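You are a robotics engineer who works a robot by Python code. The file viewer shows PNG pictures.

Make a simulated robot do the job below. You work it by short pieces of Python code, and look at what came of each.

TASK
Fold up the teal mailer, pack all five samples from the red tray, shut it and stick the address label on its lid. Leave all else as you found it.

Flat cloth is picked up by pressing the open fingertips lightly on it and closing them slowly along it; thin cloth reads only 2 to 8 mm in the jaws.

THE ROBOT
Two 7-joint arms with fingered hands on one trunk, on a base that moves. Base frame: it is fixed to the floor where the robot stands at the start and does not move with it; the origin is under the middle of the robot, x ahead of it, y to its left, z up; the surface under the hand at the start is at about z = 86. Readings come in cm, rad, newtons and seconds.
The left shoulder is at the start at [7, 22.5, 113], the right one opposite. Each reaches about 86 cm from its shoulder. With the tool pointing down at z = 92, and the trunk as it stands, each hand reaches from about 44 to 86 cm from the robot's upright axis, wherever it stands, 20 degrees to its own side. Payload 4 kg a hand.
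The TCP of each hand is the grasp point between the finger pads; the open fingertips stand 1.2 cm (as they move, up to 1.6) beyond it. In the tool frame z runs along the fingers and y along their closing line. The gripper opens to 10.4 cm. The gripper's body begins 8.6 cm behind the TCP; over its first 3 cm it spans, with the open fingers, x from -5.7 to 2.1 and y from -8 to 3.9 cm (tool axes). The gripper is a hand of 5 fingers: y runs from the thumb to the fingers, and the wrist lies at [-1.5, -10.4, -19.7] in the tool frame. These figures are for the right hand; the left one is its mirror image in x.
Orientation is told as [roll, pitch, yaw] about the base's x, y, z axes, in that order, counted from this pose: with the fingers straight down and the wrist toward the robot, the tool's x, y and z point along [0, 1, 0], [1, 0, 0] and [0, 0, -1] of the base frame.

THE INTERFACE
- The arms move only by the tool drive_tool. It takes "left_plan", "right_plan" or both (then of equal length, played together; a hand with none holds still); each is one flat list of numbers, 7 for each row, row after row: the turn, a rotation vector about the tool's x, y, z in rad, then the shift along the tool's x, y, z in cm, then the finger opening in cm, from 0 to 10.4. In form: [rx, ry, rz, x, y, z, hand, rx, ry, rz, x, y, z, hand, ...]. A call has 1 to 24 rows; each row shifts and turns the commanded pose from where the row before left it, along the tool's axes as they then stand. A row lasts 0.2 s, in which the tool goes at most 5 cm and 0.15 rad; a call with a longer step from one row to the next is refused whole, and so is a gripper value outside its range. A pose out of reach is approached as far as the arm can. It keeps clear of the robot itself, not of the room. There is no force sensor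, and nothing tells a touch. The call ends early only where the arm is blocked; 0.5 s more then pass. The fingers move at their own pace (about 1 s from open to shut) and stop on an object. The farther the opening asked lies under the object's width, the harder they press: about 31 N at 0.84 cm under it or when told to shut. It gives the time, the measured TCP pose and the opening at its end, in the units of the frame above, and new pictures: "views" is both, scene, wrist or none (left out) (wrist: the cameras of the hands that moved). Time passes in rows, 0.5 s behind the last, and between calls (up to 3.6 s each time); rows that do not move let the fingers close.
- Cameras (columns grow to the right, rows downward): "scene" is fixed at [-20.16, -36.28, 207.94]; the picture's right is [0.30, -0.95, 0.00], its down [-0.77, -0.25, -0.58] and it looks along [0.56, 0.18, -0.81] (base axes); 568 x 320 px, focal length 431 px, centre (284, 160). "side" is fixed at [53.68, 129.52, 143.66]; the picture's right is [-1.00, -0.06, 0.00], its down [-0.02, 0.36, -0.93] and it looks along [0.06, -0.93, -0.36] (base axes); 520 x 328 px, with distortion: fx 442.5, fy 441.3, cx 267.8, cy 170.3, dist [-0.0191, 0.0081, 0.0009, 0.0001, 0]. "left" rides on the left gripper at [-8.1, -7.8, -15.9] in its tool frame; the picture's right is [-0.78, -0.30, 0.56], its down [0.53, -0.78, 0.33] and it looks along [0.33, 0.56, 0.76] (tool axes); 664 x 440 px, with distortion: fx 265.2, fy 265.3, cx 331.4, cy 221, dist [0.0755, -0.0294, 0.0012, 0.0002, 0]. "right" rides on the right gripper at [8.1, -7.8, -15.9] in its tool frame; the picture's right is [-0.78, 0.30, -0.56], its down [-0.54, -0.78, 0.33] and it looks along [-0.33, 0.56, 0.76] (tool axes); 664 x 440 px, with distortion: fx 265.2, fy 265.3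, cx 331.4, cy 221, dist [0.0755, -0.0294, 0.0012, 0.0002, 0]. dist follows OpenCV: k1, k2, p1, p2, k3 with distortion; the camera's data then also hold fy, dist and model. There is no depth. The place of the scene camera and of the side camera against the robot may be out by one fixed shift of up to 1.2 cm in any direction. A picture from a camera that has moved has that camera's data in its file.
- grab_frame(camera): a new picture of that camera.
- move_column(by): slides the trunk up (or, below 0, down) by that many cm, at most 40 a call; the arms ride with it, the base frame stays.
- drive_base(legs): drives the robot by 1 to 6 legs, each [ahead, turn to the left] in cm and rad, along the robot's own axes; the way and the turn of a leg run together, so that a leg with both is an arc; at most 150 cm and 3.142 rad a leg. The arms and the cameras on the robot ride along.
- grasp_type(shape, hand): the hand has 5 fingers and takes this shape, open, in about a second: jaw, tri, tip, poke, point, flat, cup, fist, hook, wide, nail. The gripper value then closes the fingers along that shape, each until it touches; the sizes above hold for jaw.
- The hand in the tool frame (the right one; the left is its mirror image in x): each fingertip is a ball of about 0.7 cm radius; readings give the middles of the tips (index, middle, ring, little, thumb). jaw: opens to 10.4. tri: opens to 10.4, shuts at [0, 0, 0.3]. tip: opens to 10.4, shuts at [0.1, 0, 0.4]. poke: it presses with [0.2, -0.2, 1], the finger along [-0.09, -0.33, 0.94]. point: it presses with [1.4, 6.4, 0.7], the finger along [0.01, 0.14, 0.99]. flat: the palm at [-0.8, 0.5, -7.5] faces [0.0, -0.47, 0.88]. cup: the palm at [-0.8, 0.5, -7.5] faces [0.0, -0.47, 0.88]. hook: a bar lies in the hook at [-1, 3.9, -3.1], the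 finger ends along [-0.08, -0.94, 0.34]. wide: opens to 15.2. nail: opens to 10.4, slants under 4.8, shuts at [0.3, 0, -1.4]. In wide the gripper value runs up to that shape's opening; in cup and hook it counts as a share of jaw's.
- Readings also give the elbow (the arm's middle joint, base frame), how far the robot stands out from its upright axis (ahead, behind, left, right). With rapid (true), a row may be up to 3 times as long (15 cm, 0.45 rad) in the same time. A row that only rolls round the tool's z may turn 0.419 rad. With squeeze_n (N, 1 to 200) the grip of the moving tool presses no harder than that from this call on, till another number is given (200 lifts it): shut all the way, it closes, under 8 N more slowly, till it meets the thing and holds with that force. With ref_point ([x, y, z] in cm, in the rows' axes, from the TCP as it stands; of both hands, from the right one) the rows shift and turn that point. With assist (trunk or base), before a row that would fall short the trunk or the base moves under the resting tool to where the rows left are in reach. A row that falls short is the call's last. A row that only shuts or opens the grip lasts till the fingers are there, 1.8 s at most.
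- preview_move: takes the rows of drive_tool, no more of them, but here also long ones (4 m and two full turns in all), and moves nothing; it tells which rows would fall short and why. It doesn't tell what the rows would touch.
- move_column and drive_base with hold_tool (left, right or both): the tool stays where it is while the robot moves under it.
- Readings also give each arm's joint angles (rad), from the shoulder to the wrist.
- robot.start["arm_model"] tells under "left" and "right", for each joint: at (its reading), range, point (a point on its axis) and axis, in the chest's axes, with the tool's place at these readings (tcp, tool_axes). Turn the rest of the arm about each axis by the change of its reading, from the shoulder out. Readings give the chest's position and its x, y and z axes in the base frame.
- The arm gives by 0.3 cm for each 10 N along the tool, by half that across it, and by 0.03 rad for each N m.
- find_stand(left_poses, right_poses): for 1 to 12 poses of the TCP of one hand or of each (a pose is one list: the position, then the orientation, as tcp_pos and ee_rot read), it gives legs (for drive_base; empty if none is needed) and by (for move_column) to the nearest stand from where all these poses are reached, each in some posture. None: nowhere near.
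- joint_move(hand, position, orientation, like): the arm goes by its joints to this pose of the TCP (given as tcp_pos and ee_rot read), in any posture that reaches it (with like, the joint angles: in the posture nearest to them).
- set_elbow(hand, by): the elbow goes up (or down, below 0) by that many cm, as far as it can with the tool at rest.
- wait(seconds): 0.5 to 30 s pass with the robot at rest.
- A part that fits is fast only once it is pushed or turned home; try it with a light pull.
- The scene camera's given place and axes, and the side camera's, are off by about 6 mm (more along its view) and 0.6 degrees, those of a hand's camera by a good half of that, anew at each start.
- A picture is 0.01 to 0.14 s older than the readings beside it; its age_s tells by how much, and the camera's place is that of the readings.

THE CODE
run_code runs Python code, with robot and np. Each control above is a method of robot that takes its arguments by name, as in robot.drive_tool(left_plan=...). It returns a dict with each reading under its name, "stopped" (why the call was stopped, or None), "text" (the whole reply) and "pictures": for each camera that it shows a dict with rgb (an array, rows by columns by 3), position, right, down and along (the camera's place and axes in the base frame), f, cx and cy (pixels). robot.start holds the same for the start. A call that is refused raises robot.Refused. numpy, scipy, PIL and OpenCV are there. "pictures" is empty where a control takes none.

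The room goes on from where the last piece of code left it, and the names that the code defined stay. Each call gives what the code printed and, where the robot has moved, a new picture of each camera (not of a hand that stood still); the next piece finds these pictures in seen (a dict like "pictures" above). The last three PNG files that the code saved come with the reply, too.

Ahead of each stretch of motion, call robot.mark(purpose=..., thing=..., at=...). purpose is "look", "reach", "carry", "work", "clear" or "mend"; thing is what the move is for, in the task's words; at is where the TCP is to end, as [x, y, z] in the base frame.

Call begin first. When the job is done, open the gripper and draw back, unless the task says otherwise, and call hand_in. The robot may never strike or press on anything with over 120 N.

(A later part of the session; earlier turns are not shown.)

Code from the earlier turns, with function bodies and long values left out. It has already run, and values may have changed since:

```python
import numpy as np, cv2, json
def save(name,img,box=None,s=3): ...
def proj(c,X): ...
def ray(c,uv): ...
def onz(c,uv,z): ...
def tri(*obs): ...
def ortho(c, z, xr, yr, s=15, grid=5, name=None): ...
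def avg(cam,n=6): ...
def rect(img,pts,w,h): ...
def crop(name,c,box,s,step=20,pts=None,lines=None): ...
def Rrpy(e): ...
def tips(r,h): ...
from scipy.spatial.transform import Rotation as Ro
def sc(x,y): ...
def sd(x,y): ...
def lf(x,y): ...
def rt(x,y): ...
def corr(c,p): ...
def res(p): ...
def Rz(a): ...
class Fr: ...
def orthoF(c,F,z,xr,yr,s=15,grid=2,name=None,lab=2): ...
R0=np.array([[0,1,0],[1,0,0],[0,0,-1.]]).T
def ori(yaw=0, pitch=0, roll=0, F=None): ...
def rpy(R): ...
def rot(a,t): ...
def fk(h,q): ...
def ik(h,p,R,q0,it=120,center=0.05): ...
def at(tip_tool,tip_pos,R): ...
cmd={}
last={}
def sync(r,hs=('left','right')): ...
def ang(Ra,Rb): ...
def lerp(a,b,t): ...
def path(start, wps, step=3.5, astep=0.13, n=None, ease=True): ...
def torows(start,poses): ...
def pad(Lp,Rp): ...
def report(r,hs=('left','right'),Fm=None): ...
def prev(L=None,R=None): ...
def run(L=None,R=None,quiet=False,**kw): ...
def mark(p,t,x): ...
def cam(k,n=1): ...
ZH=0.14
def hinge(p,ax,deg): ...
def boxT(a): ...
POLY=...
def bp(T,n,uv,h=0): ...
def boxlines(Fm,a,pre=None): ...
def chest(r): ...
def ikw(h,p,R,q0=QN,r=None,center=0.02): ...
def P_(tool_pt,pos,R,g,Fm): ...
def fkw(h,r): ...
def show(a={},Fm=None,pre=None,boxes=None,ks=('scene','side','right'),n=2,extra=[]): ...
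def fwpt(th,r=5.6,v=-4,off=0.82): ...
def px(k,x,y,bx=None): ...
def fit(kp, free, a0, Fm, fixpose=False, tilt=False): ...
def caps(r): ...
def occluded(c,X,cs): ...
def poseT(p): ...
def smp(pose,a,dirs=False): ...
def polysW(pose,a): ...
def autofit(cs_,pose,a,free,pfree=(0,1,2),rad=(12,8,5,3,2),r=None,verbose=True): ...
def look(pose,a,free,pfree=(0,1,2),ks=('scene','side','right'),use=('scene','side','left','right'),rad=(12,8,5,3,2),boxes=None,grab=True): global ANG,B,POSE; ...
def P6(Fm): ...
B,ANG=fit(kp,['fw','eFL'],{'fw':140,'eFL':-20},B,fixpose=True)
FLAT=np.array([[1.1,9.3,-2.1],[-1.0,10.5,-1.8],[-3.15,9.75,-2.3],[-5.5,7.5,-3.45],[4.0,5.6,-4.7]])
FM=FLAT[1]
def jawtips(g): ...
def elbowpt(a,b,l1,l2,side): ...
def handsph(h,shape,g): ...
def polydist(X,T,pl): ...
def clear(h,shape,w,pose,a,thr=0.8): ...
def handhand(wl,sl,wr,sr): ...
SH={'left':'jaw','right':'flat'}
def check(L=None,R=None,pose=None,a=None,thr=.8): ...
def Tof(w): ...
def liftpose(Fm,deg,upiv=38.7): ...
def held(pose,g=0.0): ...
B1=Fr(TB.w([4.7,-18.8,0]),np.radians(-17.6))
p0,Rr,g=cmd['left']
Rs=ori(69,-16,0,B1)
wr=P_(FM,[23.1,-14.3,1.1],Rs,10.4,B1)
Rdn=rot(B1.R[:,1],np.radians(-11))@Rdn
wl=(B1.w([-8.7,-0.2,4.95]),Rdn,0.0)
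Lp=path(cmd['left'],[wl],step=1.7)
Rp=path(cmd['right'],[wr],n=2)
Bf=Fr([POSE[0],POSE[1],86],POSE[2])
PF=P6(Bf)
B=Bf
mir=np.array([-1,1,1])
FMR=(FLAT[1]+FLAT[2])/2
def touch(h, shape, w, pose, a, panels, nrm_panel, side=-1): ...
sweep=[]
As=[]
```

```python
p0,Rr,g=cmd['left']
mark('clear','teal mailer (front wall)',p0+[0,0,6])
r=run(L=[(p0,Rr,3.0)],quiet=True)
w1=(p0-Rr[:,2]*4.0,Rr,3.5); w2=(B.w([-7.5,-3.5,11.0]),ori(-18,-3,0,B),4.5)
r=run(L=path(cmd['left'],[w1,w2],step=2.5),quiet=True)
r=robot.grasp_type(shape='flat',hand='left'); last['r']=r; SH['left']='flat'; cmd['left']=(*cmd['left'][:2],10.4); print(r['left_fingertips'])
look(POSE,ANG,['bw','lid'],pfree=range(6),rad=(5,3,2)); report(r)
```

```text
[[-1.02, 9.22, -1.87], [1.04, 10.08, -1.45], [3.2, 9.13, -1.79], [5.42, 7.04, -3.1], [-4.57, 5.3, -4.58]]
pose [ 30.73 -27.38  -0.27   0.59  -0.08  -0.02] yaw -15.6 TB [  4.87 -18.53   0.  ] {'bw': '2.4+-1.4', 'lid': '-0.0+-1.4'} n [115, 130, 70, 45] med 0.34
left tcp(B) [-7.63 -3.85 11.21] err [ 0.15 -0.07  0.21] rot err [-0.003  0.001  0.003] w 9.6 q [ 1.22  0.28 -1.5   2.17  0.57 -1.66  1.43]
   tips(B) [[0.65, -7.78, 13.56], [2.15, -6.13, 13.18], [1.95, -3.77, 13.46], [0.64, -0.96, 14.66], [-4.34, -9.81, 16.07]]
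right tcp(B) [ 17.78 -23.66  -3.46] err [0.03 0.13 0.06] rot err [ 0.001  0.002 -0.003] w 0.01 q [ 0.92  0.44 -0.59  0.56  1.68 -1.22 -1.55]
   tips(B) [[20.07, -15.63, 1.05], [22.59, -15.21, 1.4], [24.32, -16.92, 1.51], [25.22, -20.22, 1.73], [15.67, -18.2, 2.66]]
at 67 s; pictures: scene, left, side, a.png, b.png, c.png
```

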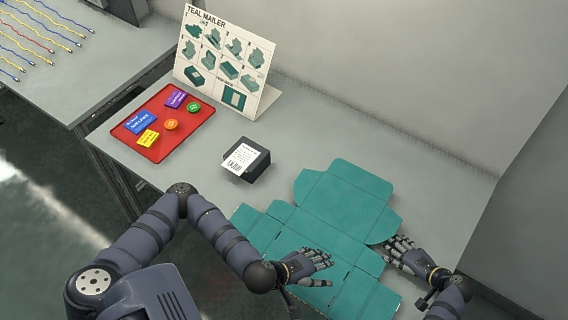

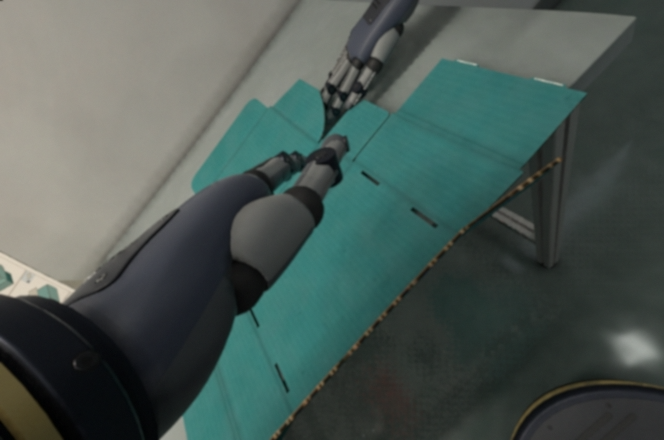

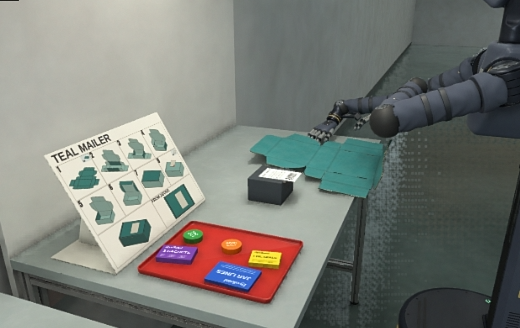

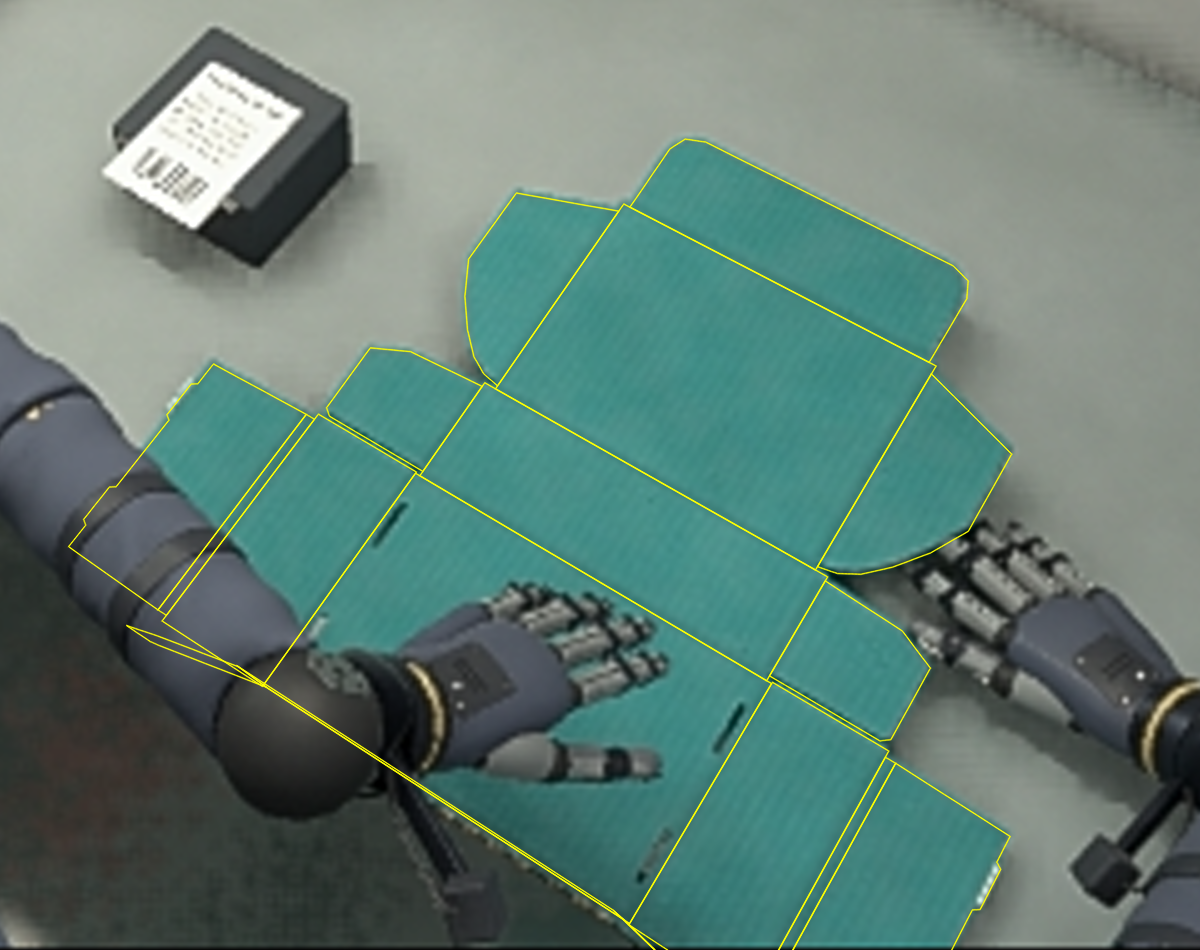

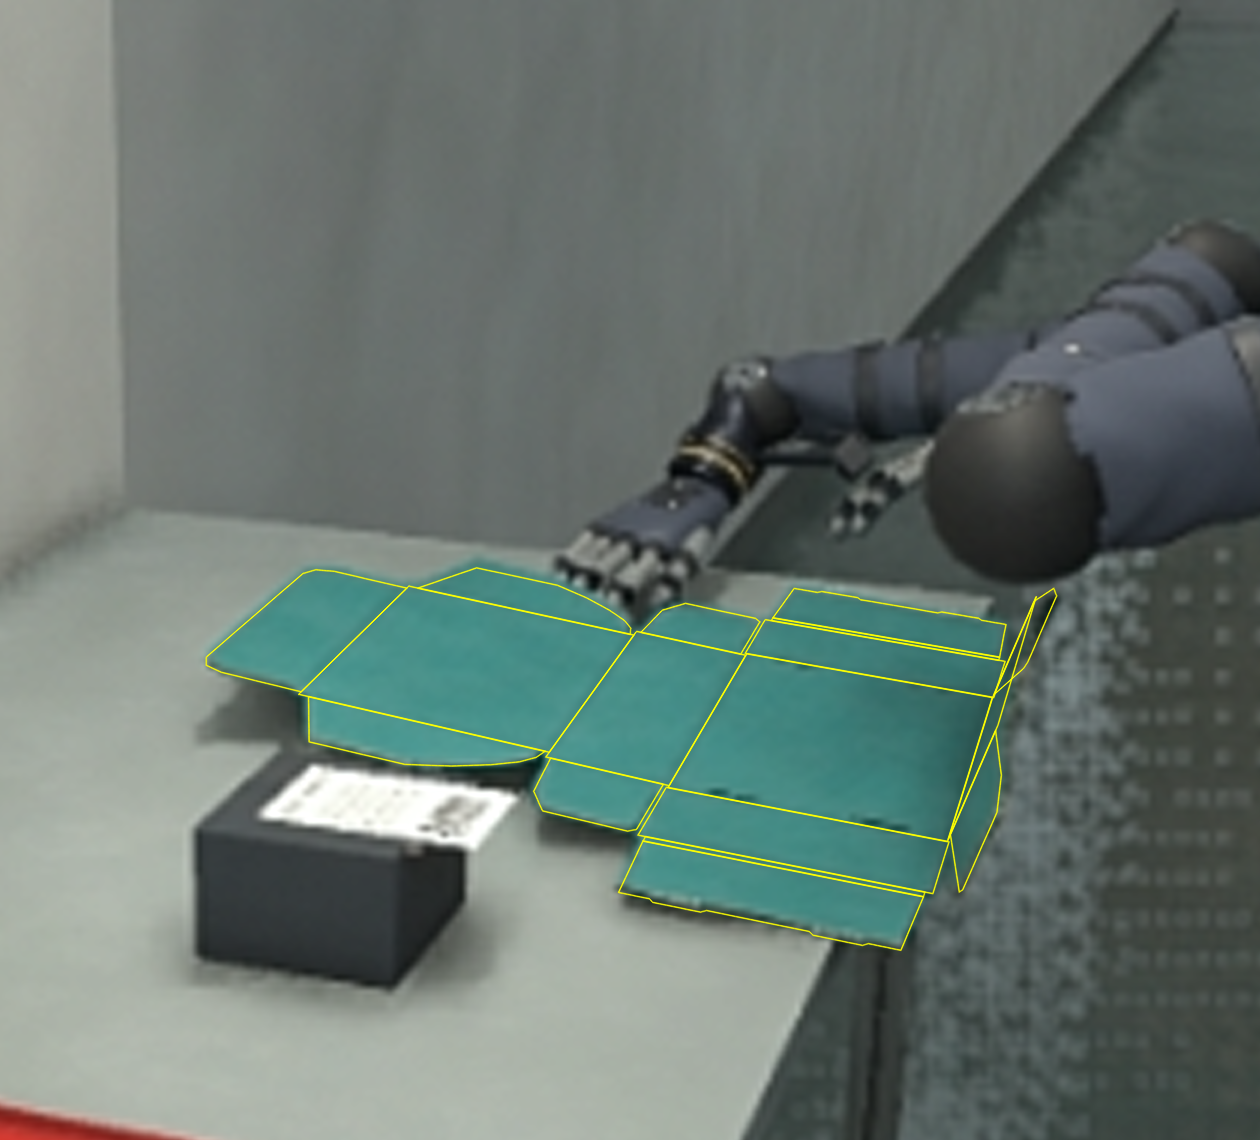

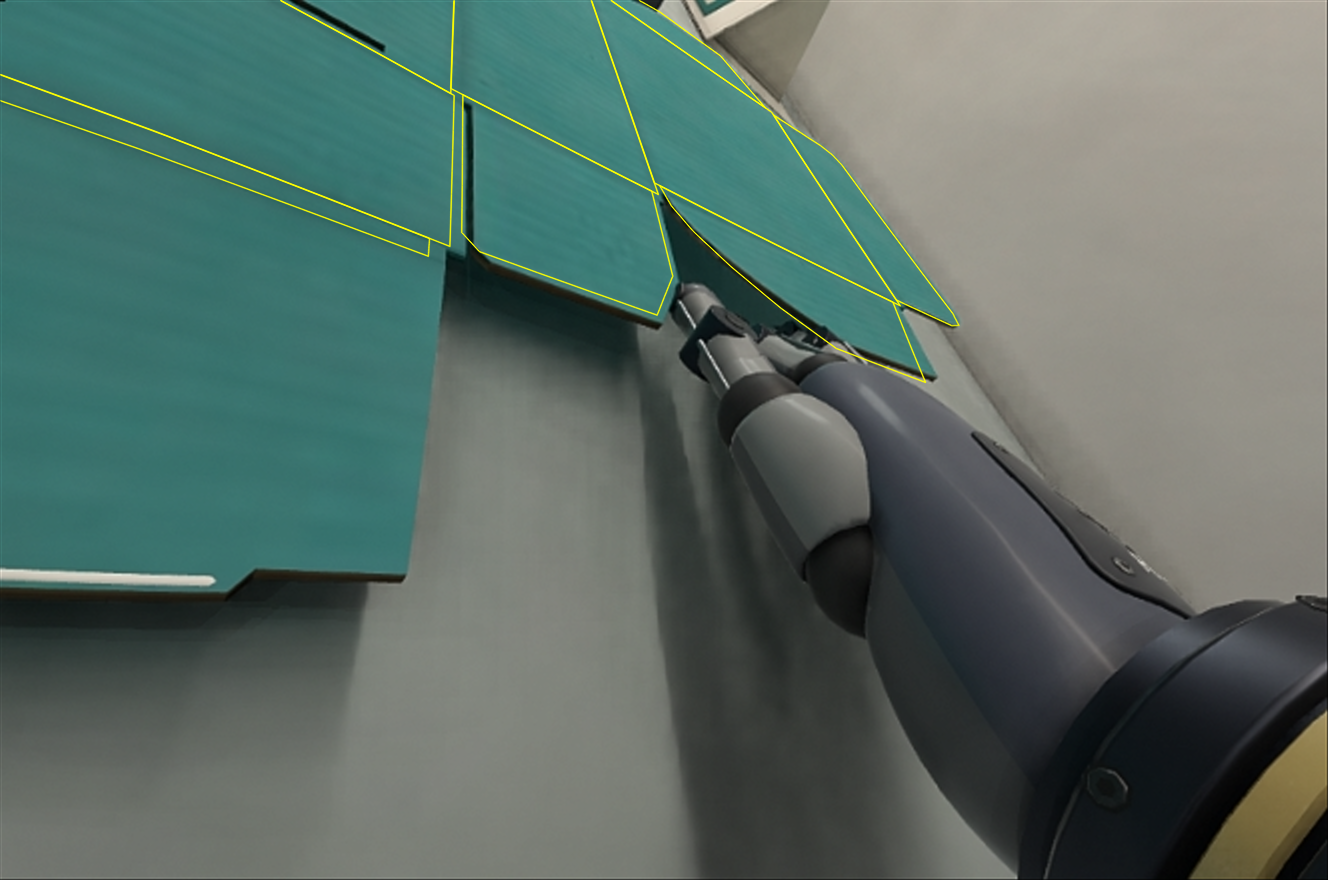

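```python
FLATL=np.array(last['r']['left_fingertips']); FMRL=(FLATL[1]+FLATL[2])/2
Bf=Fr([POSE[0],POSE[1],86],POSE[2]); PF=P6(Bf); B=Bf
RLh=ori(-21,-1,0,B)
wl=P_(FMRL,[5.6,-8.8,-0.5],RLh,10.4,B)
Lp=path(cmd['left'],[P_(FMRL,[5.6,-8.8,4.5],RLh,10.4,B),P_(FMRL,[5.8,-8.8,2.4],RLh,10.4,B)],step=2.5)+[P_(FMRL,[5.8,-8.8,z],RLh,10.4,B) for z in (1.6,.9,.2)]+[wl]
print(clear('left','flat',P_(FMRL,[5.9,-8.8,0.9],ori(-21,-4,0,B),10.4,B),PF,{**ANG,'bw':125,'fw':75},1.5))
if prev(L=Lp):
    mark('reach','teal mailer (hold the base at the back crease)',wl[0]); r=run(L=Lp)
    look(PF,{**ANG,'bw':10,'lid':2,'fw':75},['bw','lid','dR'],rad=(8,5,3,2)); report(r)
```

```text
{'base': 'mid 0.2', 'fw': 'thB 0.1', 'bw': 'ring -0.2', 'lid': 'ring 0.5', 'sR': 'idx 0.7', 'table': 'mid 0.4'}
PREVIEW(10 rows): every row is in reach
left fingertips at the last pose, as now bent (base frame): [[31.6, -39.8, 85.9], [33.7, -38.7, 85.5], [34.1, -36.2, 85.8], [33.7, -33.2, 87.0], [26.3, -40.2, 88.5]]
t 70.0
left tcp(B) [-3.96 -7.36 -2.04] err [ 0.14 -0.01  0.25] rot err [-0.007 -0.024  0.009] w 9.6 q [ 1.04  0.2  -1.66  1.79  0.35 -1.34  1.39]
   tips(B) [[4.65, -11.76, 0.89], [6.58, -10.12, 0.78], [6.2, -7.64, 0.84], [4.88, -4.72, 1.86], [-0.25, -13.14, 2.88]]
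pose [ 30.89 -27.49  -0.26   0.     0.     0.  ] yaw -14.8 TB [  5.06 -18.59   0.  ] {'bw': '8.0+-0.8', 'lid': '1.4+-1.1', 'dR': '10.6+-1.1'} n [113, 116, 80, 59] med 0.49
left tcp(B) [-4.24 -7.23 -2.04] err [ 0.14 -0.01  0.25] rot err [-0.007 -0.024  0.009] w 9.6 q [ 1.04  0.2  -1.66  1.79  0.35 -1.34  1.39]
   tips(B) [[4.31, -11.75, 0.89], [6.26, -10.14, 0.78], [5.92, -7.66, 0.84], [4.63, -4.72, 1.86], [-0.61, -13.07, 2.88]]
right tcp(B) [ 17.23 -23.84  -3.47] err [-0.01  0.13  0.05] rot err [-0.001  0.005 -0.005] w 0.01 q [ 0.92  0.44 -0.59  0.55  1.68 -1.22 -1.55]
   tips(B) [[19.66, -15.7, 0.94], [22.22, -15.46, 1.23], [23.89, -17.2, 1.47], [24.76, -20.43, 1.65], [15.22, -18.33, 2.64]]
at 70 s; pictures: scene, left, side, a.png, b.png, c.png
```

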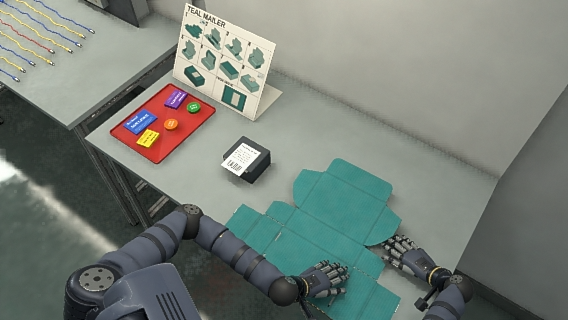

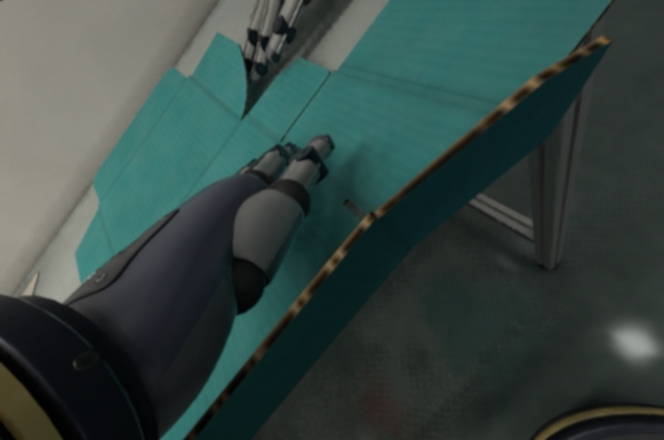

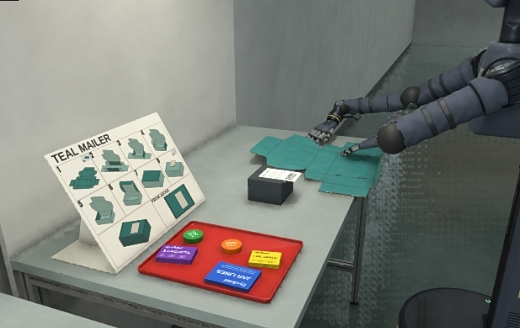

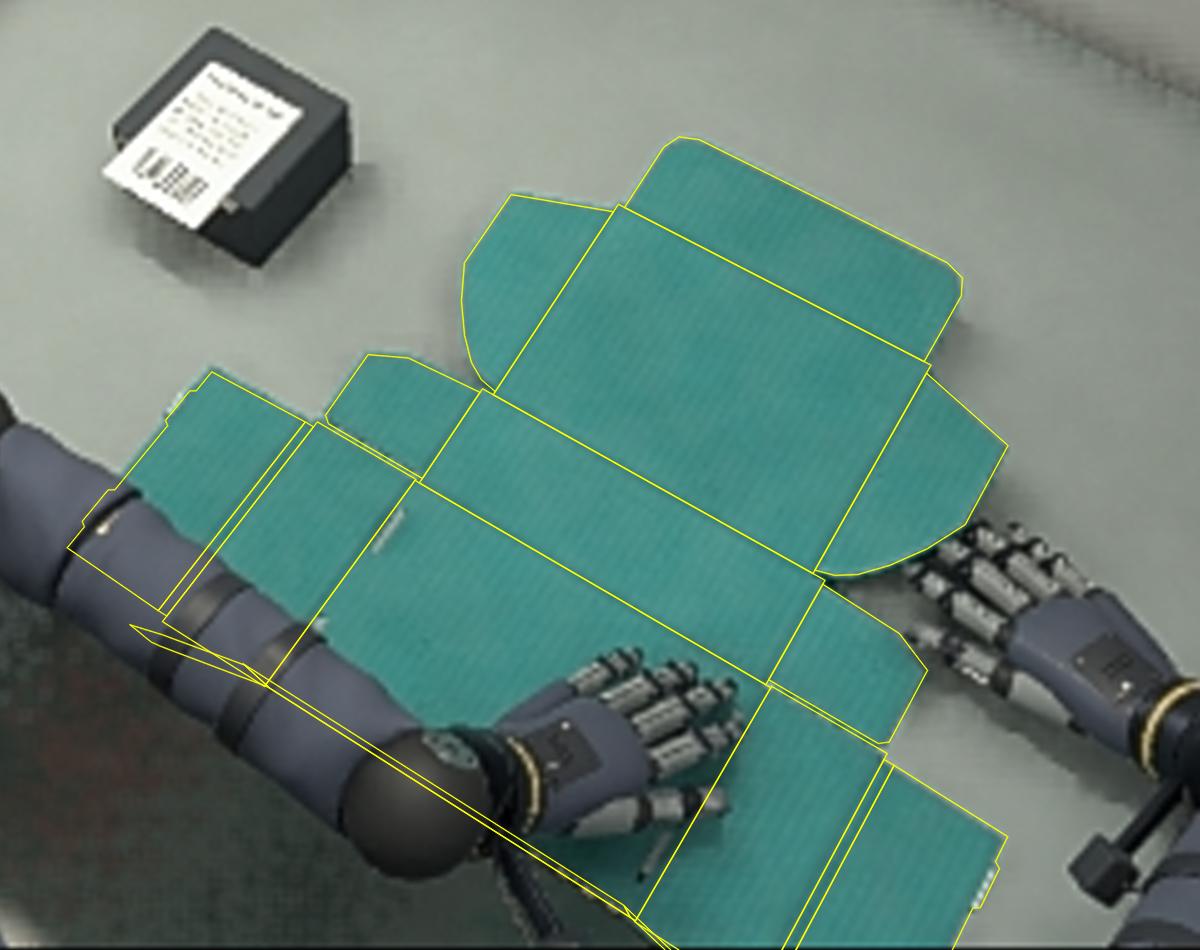

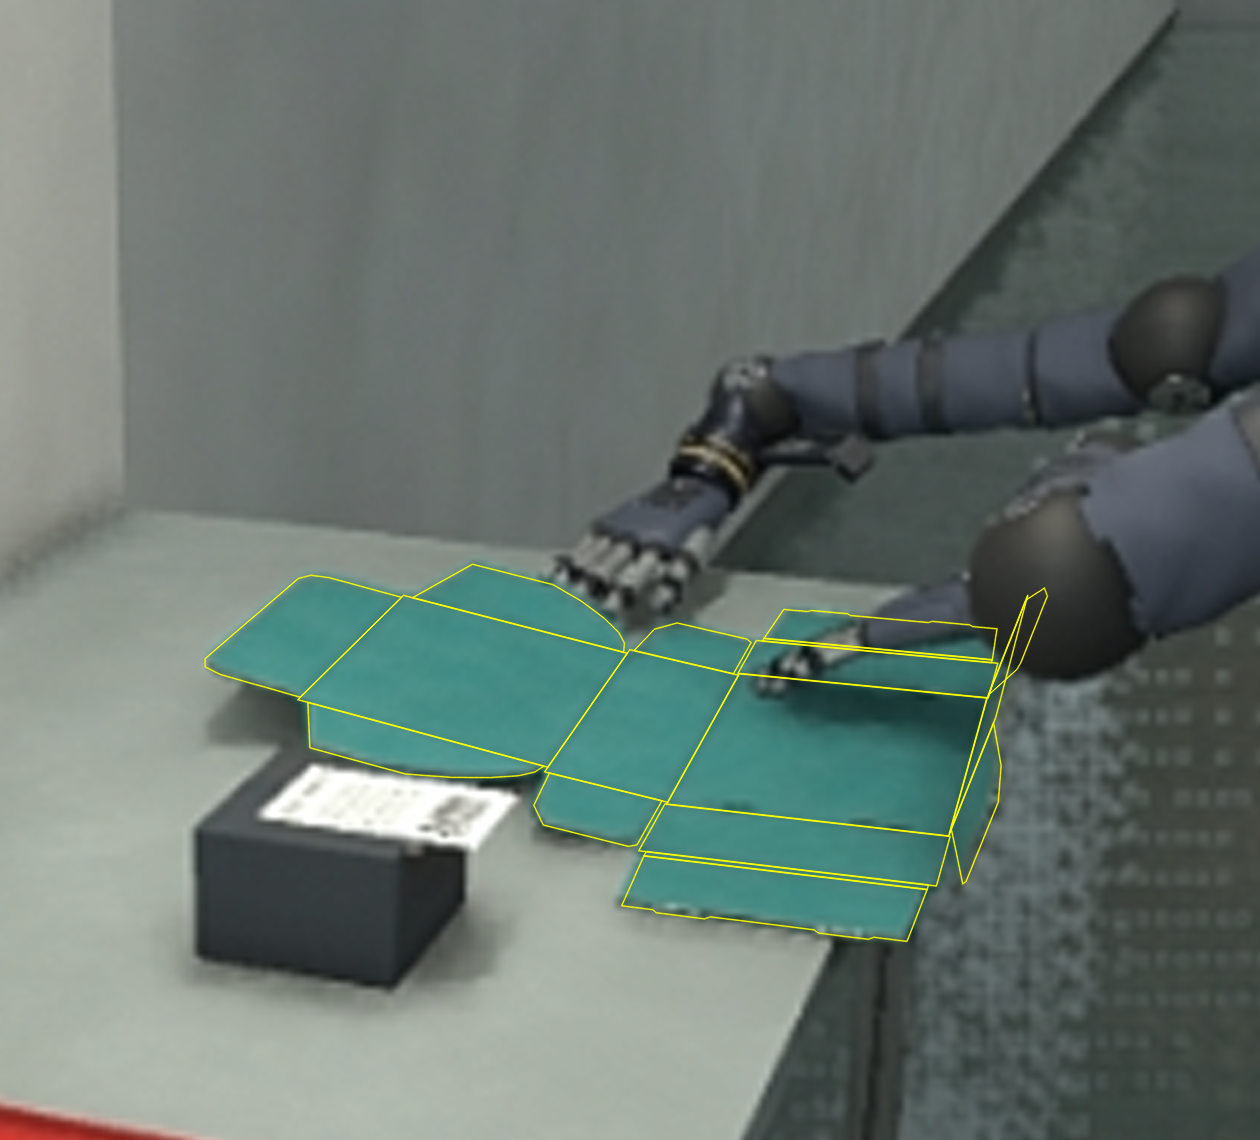

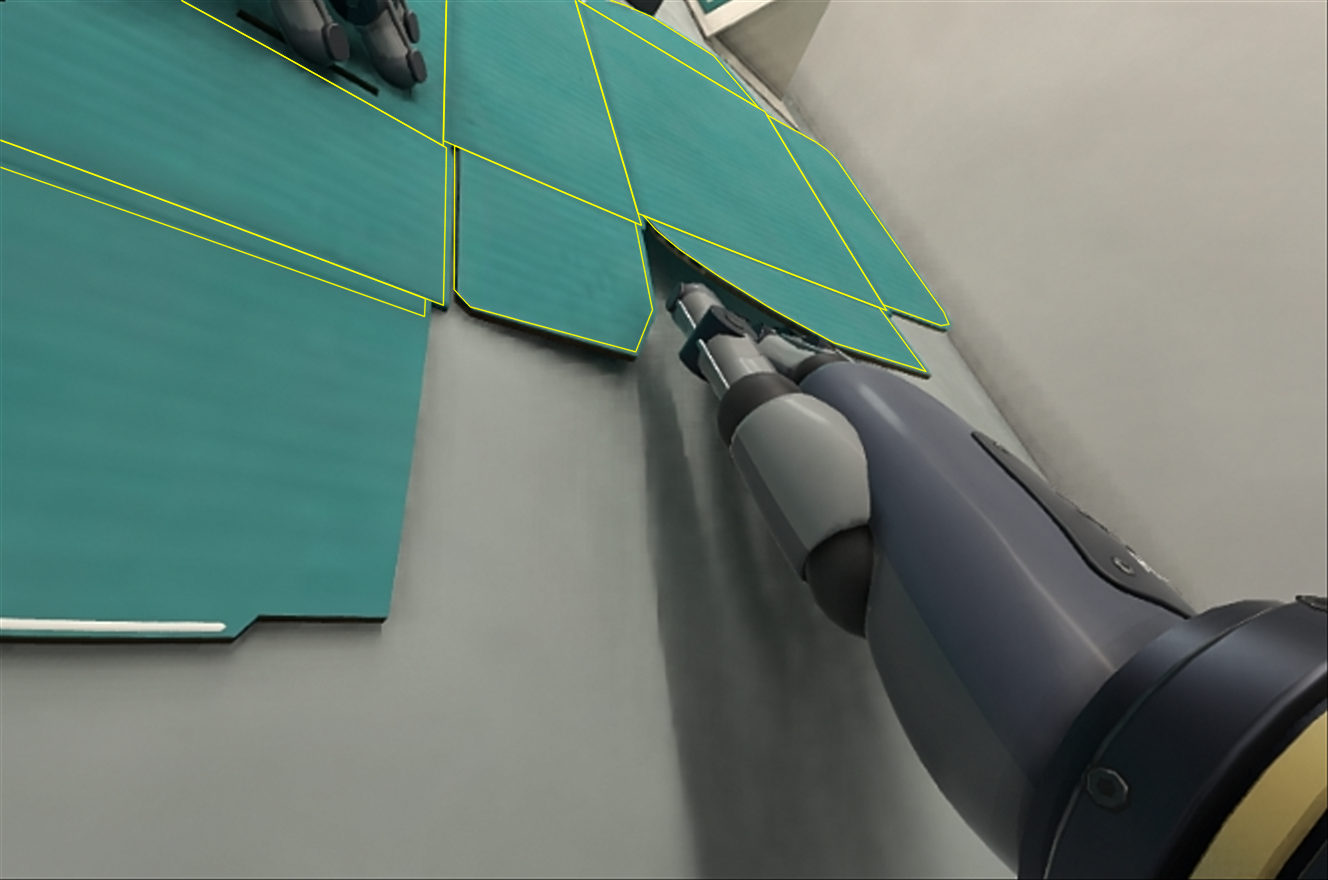

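```python
PF=P6(B); a0={**ANG,'fw':75}
def bwpose(th):
    a={**a0,'bw':th,'lid':np.interp(th,[8,30],[1,5]),'dR':np.interp(th,[8,16,26,40],[10,17,14,8])}; T=boxT(a)
    rM=np.interp(th,[8,20,40,90,135],[14.2,14.2,15,14.5,13]); vM=np.interp(th,[8,15,25,40,55],[-15.4,-15.0,-12,-8.5,-7])
    yaw=np.interp(th,[8,16,40,70,135],[67,69,82,90,95]); pit=np.interp(th,[8,20,60,135],[-16,-27,-28,-22]); rho=np.interp(th,[8,20,40,55,100,135],[0,12,36,45,45,40])
    R=B.R@rot(np.array([0,-1.,0]),np.radians(rho))@ori(yaw,pit)
    w=P_(FM,bp(T,'bw',(8.15+rM,vM),-1),R,10.4,B)
    w,b=touch('right','flat',w,PF,a,['bw','lid','dR'],'lid'); return w,a,b
sweep=[];As=[]
for th in [11,14,17,20,24,28,32,36,40,46,52,60,70,80,90,100,110,120,128,135]:
    w,a,b=bwpose(th); sweep.append(w); As.append(a); q,e,m,el=ikw('right',w[0],w[1])
    print(th,'M',B.l(w[0]+w[1]@FM).round(1),b[1],b[2],b[3],'ik %.1f j4 %.2f j7 %.1f m %.2f'%(e,q[3],q[6],m),clear('right','flat',w,PF,a,.9),handhand(cmd['left'],'flat',w,'flat'))
```

```text
11 M [ 22.2 -15.2   2. ] dR mid [ 21.5 -17.5] ik 0.0 j4 0.45 j7 -1.7 m 0.41 {'eBR': 'th 0.8', 'dR': 'mid 0.0'} mid/th 11.7
14 M [ 22.  -15.1   3.1] dR idx [ 19.6 -16.4] ik 0.0 j4 0.45 j7 -1.8 m 0.41 {'eBR': 'th 0.9', 'dR': 'idx 0.0'} mid/th 11.7
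17 M [ 21.9 -14.4   3.7] dR idx [ 19.5 -16.5] ik 0.0 j4 0.36 j7 -1.9 m 0.33 {'eBR': 'th 0.4', 'dR': 'idx 0.0'} mid/th 11.3
20 M [ 21.8 -13.5   4.2] dR idx [ 19.4 -16.5] ik 0.5 j4 0.03 j7 -2.2 m 0.00 {'eBR': 'th 0.0', 'dR': 'idx 0.0'} mid/th 11.0
24 M [ 21.9 -12.3   4.7] dR idx [ 19.5 -16.2] ik 0.9 j4 0.04 j7 -2.3 m 0.01 {'eBR': 'th 0.2', 'dR': 'idx -0.1'} mid/th 10.7
28 M [ 21.9 -11.3   5.3] dR idx [ 19.7 -16. ] ik 1.2 j4 0.03 j7 -2.3 m 0.00 {'eBR': 'th 0.7', 'dR': 'idx -0.0'} mid/th 10.7
32 M [ 21.8 -10.4   6.2] dR idx [ 20.  -15.2] ik 1.2 j4 0.08 j7 -2.4 m 0.04 {'dR': 'idx -0.0'} mid/th 10.7
36 M [21.5 -9.4  7.1] dR idx [ 20.3 -14.4] ik 1.2 j4 0.33 j7 -2.3 m 0.30 {'dR': 'idx -0.0'} mid/th 10.8
40 M [21.2 -8.5  8.1] dR idx [ 20.6 -13.5] ik 0.7 j4 0.30 j7 -2.4 m 0.26 {'lid': 'idx 0.6', 'dR': 'idx -0.0'} mid/th 10.9
46 M [20.4 -7.9  9.3] dR idx [ 20.8 -13. ] ik 0.0 j4 0.36 j7 -2.5 m 0.33 {'lid': 'idx 0.4', 'dR': 'idx -0.0'} mid/th 10.8
52 M [19.4 -7.3 10.4] dR idx [ 21.  -12.5] ik 0.0 j4 0.56 j7 -2.4 m 0.53 {'lid': 'idx 0.3', 'dR': 'idx -0.0'} mid/th 10.7
60 M [18.  -7.  11.7] dR idx [ 21.3 -12.3] ik 0.0 j4 0.73 j7 -2.3 m 0.66 {'lid': 'idx 0.2', 'dR': 'idx -0.0'} mid/th 10.7
70 M [16.  -7.  13.1] dR idx [ 21.9 -12.4] ik 0.0 j4 0.93 j7 -2.2 m 0.75 {'lid': 'idx 0.2', 'dR': 'idx -0.0'} mid/th 10.6
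80 M [14.2 -7.  14.1] dR th [ 19.1 -13. ] ik 0.0 j4 1.08 j7 -2.1 m 0.78 {'lid': 'th 0.6', 'dR': 'th -0.0'} idx/th 10.2
90 M [12.2 -7.  14.9] dR th [ 19.8 -13.1] ik 0.0 j4 1.23 j7 -2.1 m 0.82 {'lid': 'th 0.6', 'dR': 'th -0.0'} idx/th 9.4
100 M [10.1 -7.  15.2] dR th [ 20.3 -13.2] ik 0.0 j4 1.36 j7 -2.0 m 0.86 {'lid': 'th 0.7', 'dR': 'th -0.0'} idx/th 8.4
110 M [ 7.8 -7.  15.1] dR th [ 21.  -13.3] ik 0.0 j4 1.47 j7 -1.9 m 0.89 {'lid': 'th 0.7', 'dR': 'th -0.0'} idxP/th 7.6
120 M [ 5.4 -7.  14.5] dR th [ 21.7 -13.4] ik 0.0 j4 1.57 j7 -1.9 m 0.93 {'lid': 'th 0.7', 'dR': 'th -0.0'} palm/th 6.4
128 M [ 3.5 -7.  13.7] dR th [ 22.2 -13.4] ik 0.0 j4 1.64 j7 -1.9 m 0.88 {'lid': 'th 0.8', 'dR': 'th -0.0'} palm/th 5.2
135 M [ 1.9 -7.  12.7] dR th [ 22.7 -13.4] ik 0.0 j4 1.69 j7 -1.8 m 0.83 {'lid': 'th 0.8', 'dR': 'th -0.0'} palm/idx 3.8
at 70 s; pictures: none, as the robot has not moved
```

```python
def bwpose(th):
    a={**a0,'bw':th,'lid':np.interp(th,[8,30],[1,5]),'dR':np.interp(th,[8,16,26,40],[10,17,14,8])}; T=boxT(a)
    rM=np.interp(th,[8,20,40,60,90,135],[14.2,14.0,14.2,14.8,14.5,13]); vM=np.interp(th,[8,15,25,40,60],[-15.4,-15.0,-12,-8,-5])
    yaw=np.interp(th,[8,20,32,45,70,135],[67,68,73,81,90,95]); pit=np.interp(th,[8,20,60,135],[-16,-24,-26,-22]); rho=np.interp(th,[8,20,40,55,100,135],[0,16,34,42,42,36])
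    R=B.R@rot(np.array([0,-1.,0]),np.radians(rho))@ori(yaw,pit)
    w=P_(FM,bp(T,'bw',(8.15+rM,vM),-1),R,10.4,B)
    w,b=touch('right','flat',w,PF,a,['bw','lid','dR'],'lid'); return w,a,b
sweep={}
for th in [11,14,17,20,24,28,32,36,40,46,52,60,70,80,90,100,110,120,128,135]:
    w,a,b=bwpose(th); sweep[th]=w; q,e,m,el=ikw('right',w[0],w[1])
    print(th,'M',B.l(w[0]+w[1]@FM).round(1),b[1],b[2],b[3],'ik %.1f j4 %.2f j7 %.1f m %.2f'%(e,q[3],q[6],m),clear('right','flat',w,PF,a,1.2),handhand(cmd['left'],'flat',w,'flat'))
Rp=path(cmd['right'],[sweep[t] for t in sweep if t<=60],step=1.5,astep=.09); prev(R=Rp)
```

```text
11 M [ 22.2 -15.2   2. ] dR mid [ 21.5 -17.5] ik 0.0 j4 0.52 j7 -1.7 m 0.49 {'eBR': 'th 0.7', 'dR': 'mid 0.0', 'table': 'idx 1.1'} mid/th 11.6
14 M [ 21.9 -15.1   3.1] dR mid [ 21.4 -17.3] ik 0.0 j4 0.59 j7 -1.7 m 0.56 {'eBR': 'th 0.7', 'dR': 'mid 0.0'} mid/th 11.4
17 M [ 21.7 -14.4   3.7] dR idx [ 19.2 -16.4] ik 0.0 j4 0.61 j7 -1.8 m 0.57 {'eBR': 'th 0.1', 'dR': 'idx 0.0'} mid/th 11.0
20 M [ 21.6 -13.5   4. ] dR idx [ 18.9 -16.3] ik 0.0 j4 0.59 j7 -1.9 m 0.55 {'eBR': 'th -0.5', 'dR': 'idx -0.0', 'table': 'thB 1.0'} mid/th 10.4
24 M [ 21.7 -12.3   4.4] dR idx [ 18.9 -15.9] ik 0.0 j4 0.55 j7 -2.0 m 0.52 {'eBR': 'th -0.3', 'dR': 'idx -0.0', 'table': 'thB 0.9'} mid/th 10.0
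28 M [ 21.7 -11.2   4.8] dR idx [ 18.9 -15.6] ik 0.0 j4 0.52 j7 -2.1 m 0.49 {'eBR': 'th 0.3', 'dR': 'idx -0.0', 'table': 'thB 1.1'} mid/th 9.8
32 M [ 21.6 -10.1   5.6] dR idx [ 19.1 -14.7] ik 0.0 j4 0.54 j7 -2.2 m 0.50 {'lid': 'idx 1.1', 'eBR': 'th 0.6', 'iR': 'cam 1.1', 'dR': 'idx -0.0', 'table': 'cam 1.1'} mid/th 9.7
36 M [21.3 -9.1  6.3] dR idx [ 19.4 -13.8] ik 0.0 j4 0.53 j7 -2.2 m 0.50 {'bw': 'th 1.1', 'lid': 'idx 0.7', 'eBR': 'th 0.9', 'iR': 'cam 1.1', 'dR': 'idx -0.0', 'table': 'cam 1.2'} mid/th 9.7
40 M [21.  -8.   7.2] dR idx [ 19.6 -12.8] ik 0.0 j4 0.55 j7 -2.3 m 0.52 {'bw': 'th 1.0', 'lid': 'idx 0.4', 'eBR': 'th 1.2', 'dR': 'idx -0.0'} mid/th 9.7
46 M [20.4 -7.1  8.5] dR idx [ 20.2 -12.1] ik 0.0 j4 0.60 j7 -2.3 m 0.56 {'lid': 'idx 0.0', 'dR': 'idx -0.0'} mid/th 10.0
52 M [19.7 -6.2  9.8] dR idx [ 20.7 -11.3] ik 0.0 j4 0.70 j7 -2.3 m 0.66 {'lid': 'idx 0.0', 'dR': 'idxP 0.0'} mid/th 10.2
60 M [18.4 -5.  11.5] lid idxP [ 21.4 -11.7] ik 0.0 j4 0.82 j7 -2.2 m 0.76 {'lid': 'idxP -0.0', 'dR': 'idxP -0.0'} ring/th 10.4
70 M [16.4 -5.  13. ] lid th [ 18.8 -10.7] ik 0.0 j4 0.97 j7 -2.1 m 0.80 {'lid': 'th 0.0', 'dR': 'th 0.1'} ring/th 10.3
80 M [14.7 -5.  14.1] lid th [ 19.4 -10.7] ik 0.0 j4 1.11 j7 -2.0 m 0.83 {'lid': 'th -0.0', 'dR': 'th 0.1'} ring/th 9.9
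90 M [12.6 -5.  14.9] dR th [ 20.1 -11.2] ik 0.0 j4 1.25 j7 -2.0 m 0.86 {'lid': 'th 0.0', 'dR': 'th 0.2'} ring/th 9.3
100 M [10.4 -5.  15.3] dR th [ 20.6 -11.3] ik 0.0 j4 1.37 j7 -1.9 m 0.90 {'lid': 'th 0.0', 'dR': 'th 0.2'} idx/th 8.6
110 M [ 8.1 -5.  15.2] dR th [ 21.3 -11.4] ik 0.0 j4 1.48 j7 -1.8 m 0.93 {'lid': 'th 0.0', 'dR': 'th 0.2'} palm/th 7.5
120 M [ 5.6 -5.  14.7] dR th [ 22.  -11.4] ik 0.0 j4 1.57 j7 -1.8 m 0.94 {'lid': 'th 0.0', 'dR': 'th 0.2'} palm/th 6.0
128 M [ 3.6 -5.  13.8] dR th [ 22.5 -11.4] ik 0.0 j4 1.64 j7 -1.8 m 0.87 {'lid': 'th 0.0', 'dR': 'th 0.2'} palm/th 4.6
135 M [ 2.  -5.  12.8] dR th [ 23.  -11.4] ik 0.0 j4 1.69 j7 -1.7 m 0.83 {'lid': 'th 0.0', 'dR': 'th 0.1'} palm/th 3.3
PREVIEW(14 rows): every row is in reach
right fingertips at the last pose, as now bent (base frame): [[45.8, -37.7, 95.8], [47.4, -37.0, 97.7], [48.6, -38.4, 99.2], [49.6, -41.5, 100.4], [41.9, -41.0, 94.3]]
at 70 s; pictures: scene, side
```

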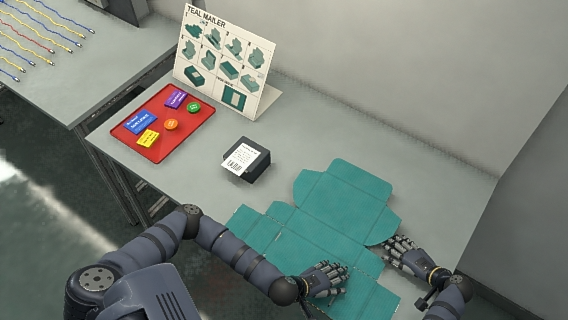

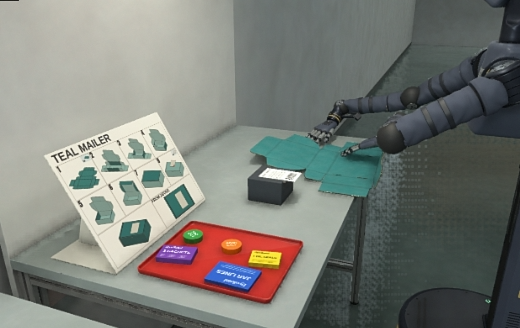

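```python
def bwpose(th):
    a={**a0,'bw':th,'lid':np.interp(th,[8,30],[1,5]),'dR':np.interp(th,[8,16,26,40],[10,18,17,8])}; T=boxT(a)
    rM=np.interp(th,[8,14,28,40,60,90,135],[14.3,14.7,14.7,14.4,14.8,14.5,13]); vM=np.interp(th,[8,15,22,30,42,60],[-15.4,-14.9,-14.3,-11.8,-8,-5])
    yaw=np.interp(th,[8,20,32,45,70,135],[67,68,73,81,90,95]); pit=np.interp(th,[8,20,60,135],[-16,-24,-26,-22]); rho=np.interp(th,[8,20,30,40,55,100,135],[0,19,25,33,42,42,36])
    R=B.R@rot(np.array([0,-1.,0]),np.radians(rho))@ori(yaw,pit)
    w=P_(FM,bp(T,'bw',(8.15+rM,vM),-1),R,10.4,B)
    w,b=touch('right','flat',w,PF,a,['bw','lid','dR'],'lid'); return w,a,b
sweep={}
for th in [11,14,17,20,24,28,32]:
    w,a,b=bwpose(th); sweep[th]=w
    print(th,'M',B.l(w[0]+w[1]@FM).round(1),b[1],b[2],b[3],clear('right','flat',w,PF,a,1.2))
Rp=path(cmd['right'],list(sweep.values()),step=1.2,astep=.08)
if prev(R=Rp):
    mark('work','teal mailer (fold the back wall up)',Rp[-1][0]); r=run(R=Rp); look(PF,a,['bw','lid','dR']); report(r)
```

```text
11 M [ 22.5 -15.2   2.1] dR mid [ 21.8 -17.5] {'eBR': 'th 0.8', 'dR': 'mid -0.0', 'table': 'idx 1.1'}
14 M [ 22.5 -15.    3.2] dR idx [ 19.9 -16.9] {'eBR': 'th 0.8', 'dR': 'idx 0.0'}
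17 M [ 22.3 -14.7   4.2] dR idx [ 19.8 -16.6] {'eBR': 'th 0.6', 'dR': 'idx 0.1'}
20 M [ 22.  -14.5   5. ] dR idx [ 19.7 -16.4] {'eBR': 'th 0.3', 'dR': 'idx 0.1'}
24 M [ 21.8 -13.7   5.5] dR idx [ 19.7 -16.4] {'eBR': 'th 0.3', 'dR': 'idx 0.0'}
28 M [ 21.9 -12.4   5.7] dR idx [ 19.5 -16.8] {'eBR': 'th 0.4', 'dR': 'idx -0.1'}
32 M [ 21.8 -11.2   6.1] dR idx [ 19.6 -15.7] {'eBR': 'th 0.7', 'dR': 'idx -0.0'}
PREVIEW(10 rows): every row is in reach
right fingertips at the last pose, as now bent (base frame): [[47.1, -43.8, 90.8], [49.1, -43.8, 92.3], [50.3, -45.7, 93.2], [50.7, -49.1, 93.6], [42.2, -46.0, 89.8]]
t 72.4
right tcp(B) [ 21.33 -19.38  -0.85] err [ 0.03 -0.09 -0.01] rot err [-0.     0.003 -0.006] w 0.01 q [ 0.87  0.35 -0.38  0.51  1.84 -1.19 -2.15]
   tips(B) [[19.93, -11.84, 4.83], [21.92, -11.24, 6.27], [23.54, -12.8, 7.19], [24.75, -15.91, 7.56], [15.72, -15.06, 3.8]]
pose [ 28.85 -27.44  -0.1    0.     0.     0.  ] yaw -5.5 TB [  3.1  -19.15   0.  ] {'bw': '15.2+-0.6', 'lid': '9.6+-0.9', 'dR': '36.7+-1.4'} n [94, 108, 76, 44] med 0.61
left tcp(B) [-3.16 -6.37 -1.85] err [ 0.3  -0.1   0.44] rot err [-0.019 -0.036  0.013] w 0.0 q [ 1.04  0.2  -1.66  1.8   0.33 -1.35  1.4 ]
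   tips(B) [[4.53, -12.25, 1.27], [6.41, -10.7, 0.66], [6.74, -8.33, 1.03], [5.94, -5.27, 2.17], [-0.58, -12.66, 3.15]]
right tcp(B) [ 19.91 -22.46  -0.85] err [ 0.02 -0.09 -0.01] rot err [ 0.     0.003 -0.006] w 0.01 q [ 0.87  0.35 -0.38  0.51  1.84 -1.19 -2.15]
   tips(B) [[19.76, -14.79, 4.83], [21.83, -14.53, 6.27], [23.17, -16.33, 7.19], [23.85, -19.59, 7.56], [15.08, -17.28, 3.8]]
at 72 s; pictures: scene, right, left, side, a.png, b.png, c.png
```

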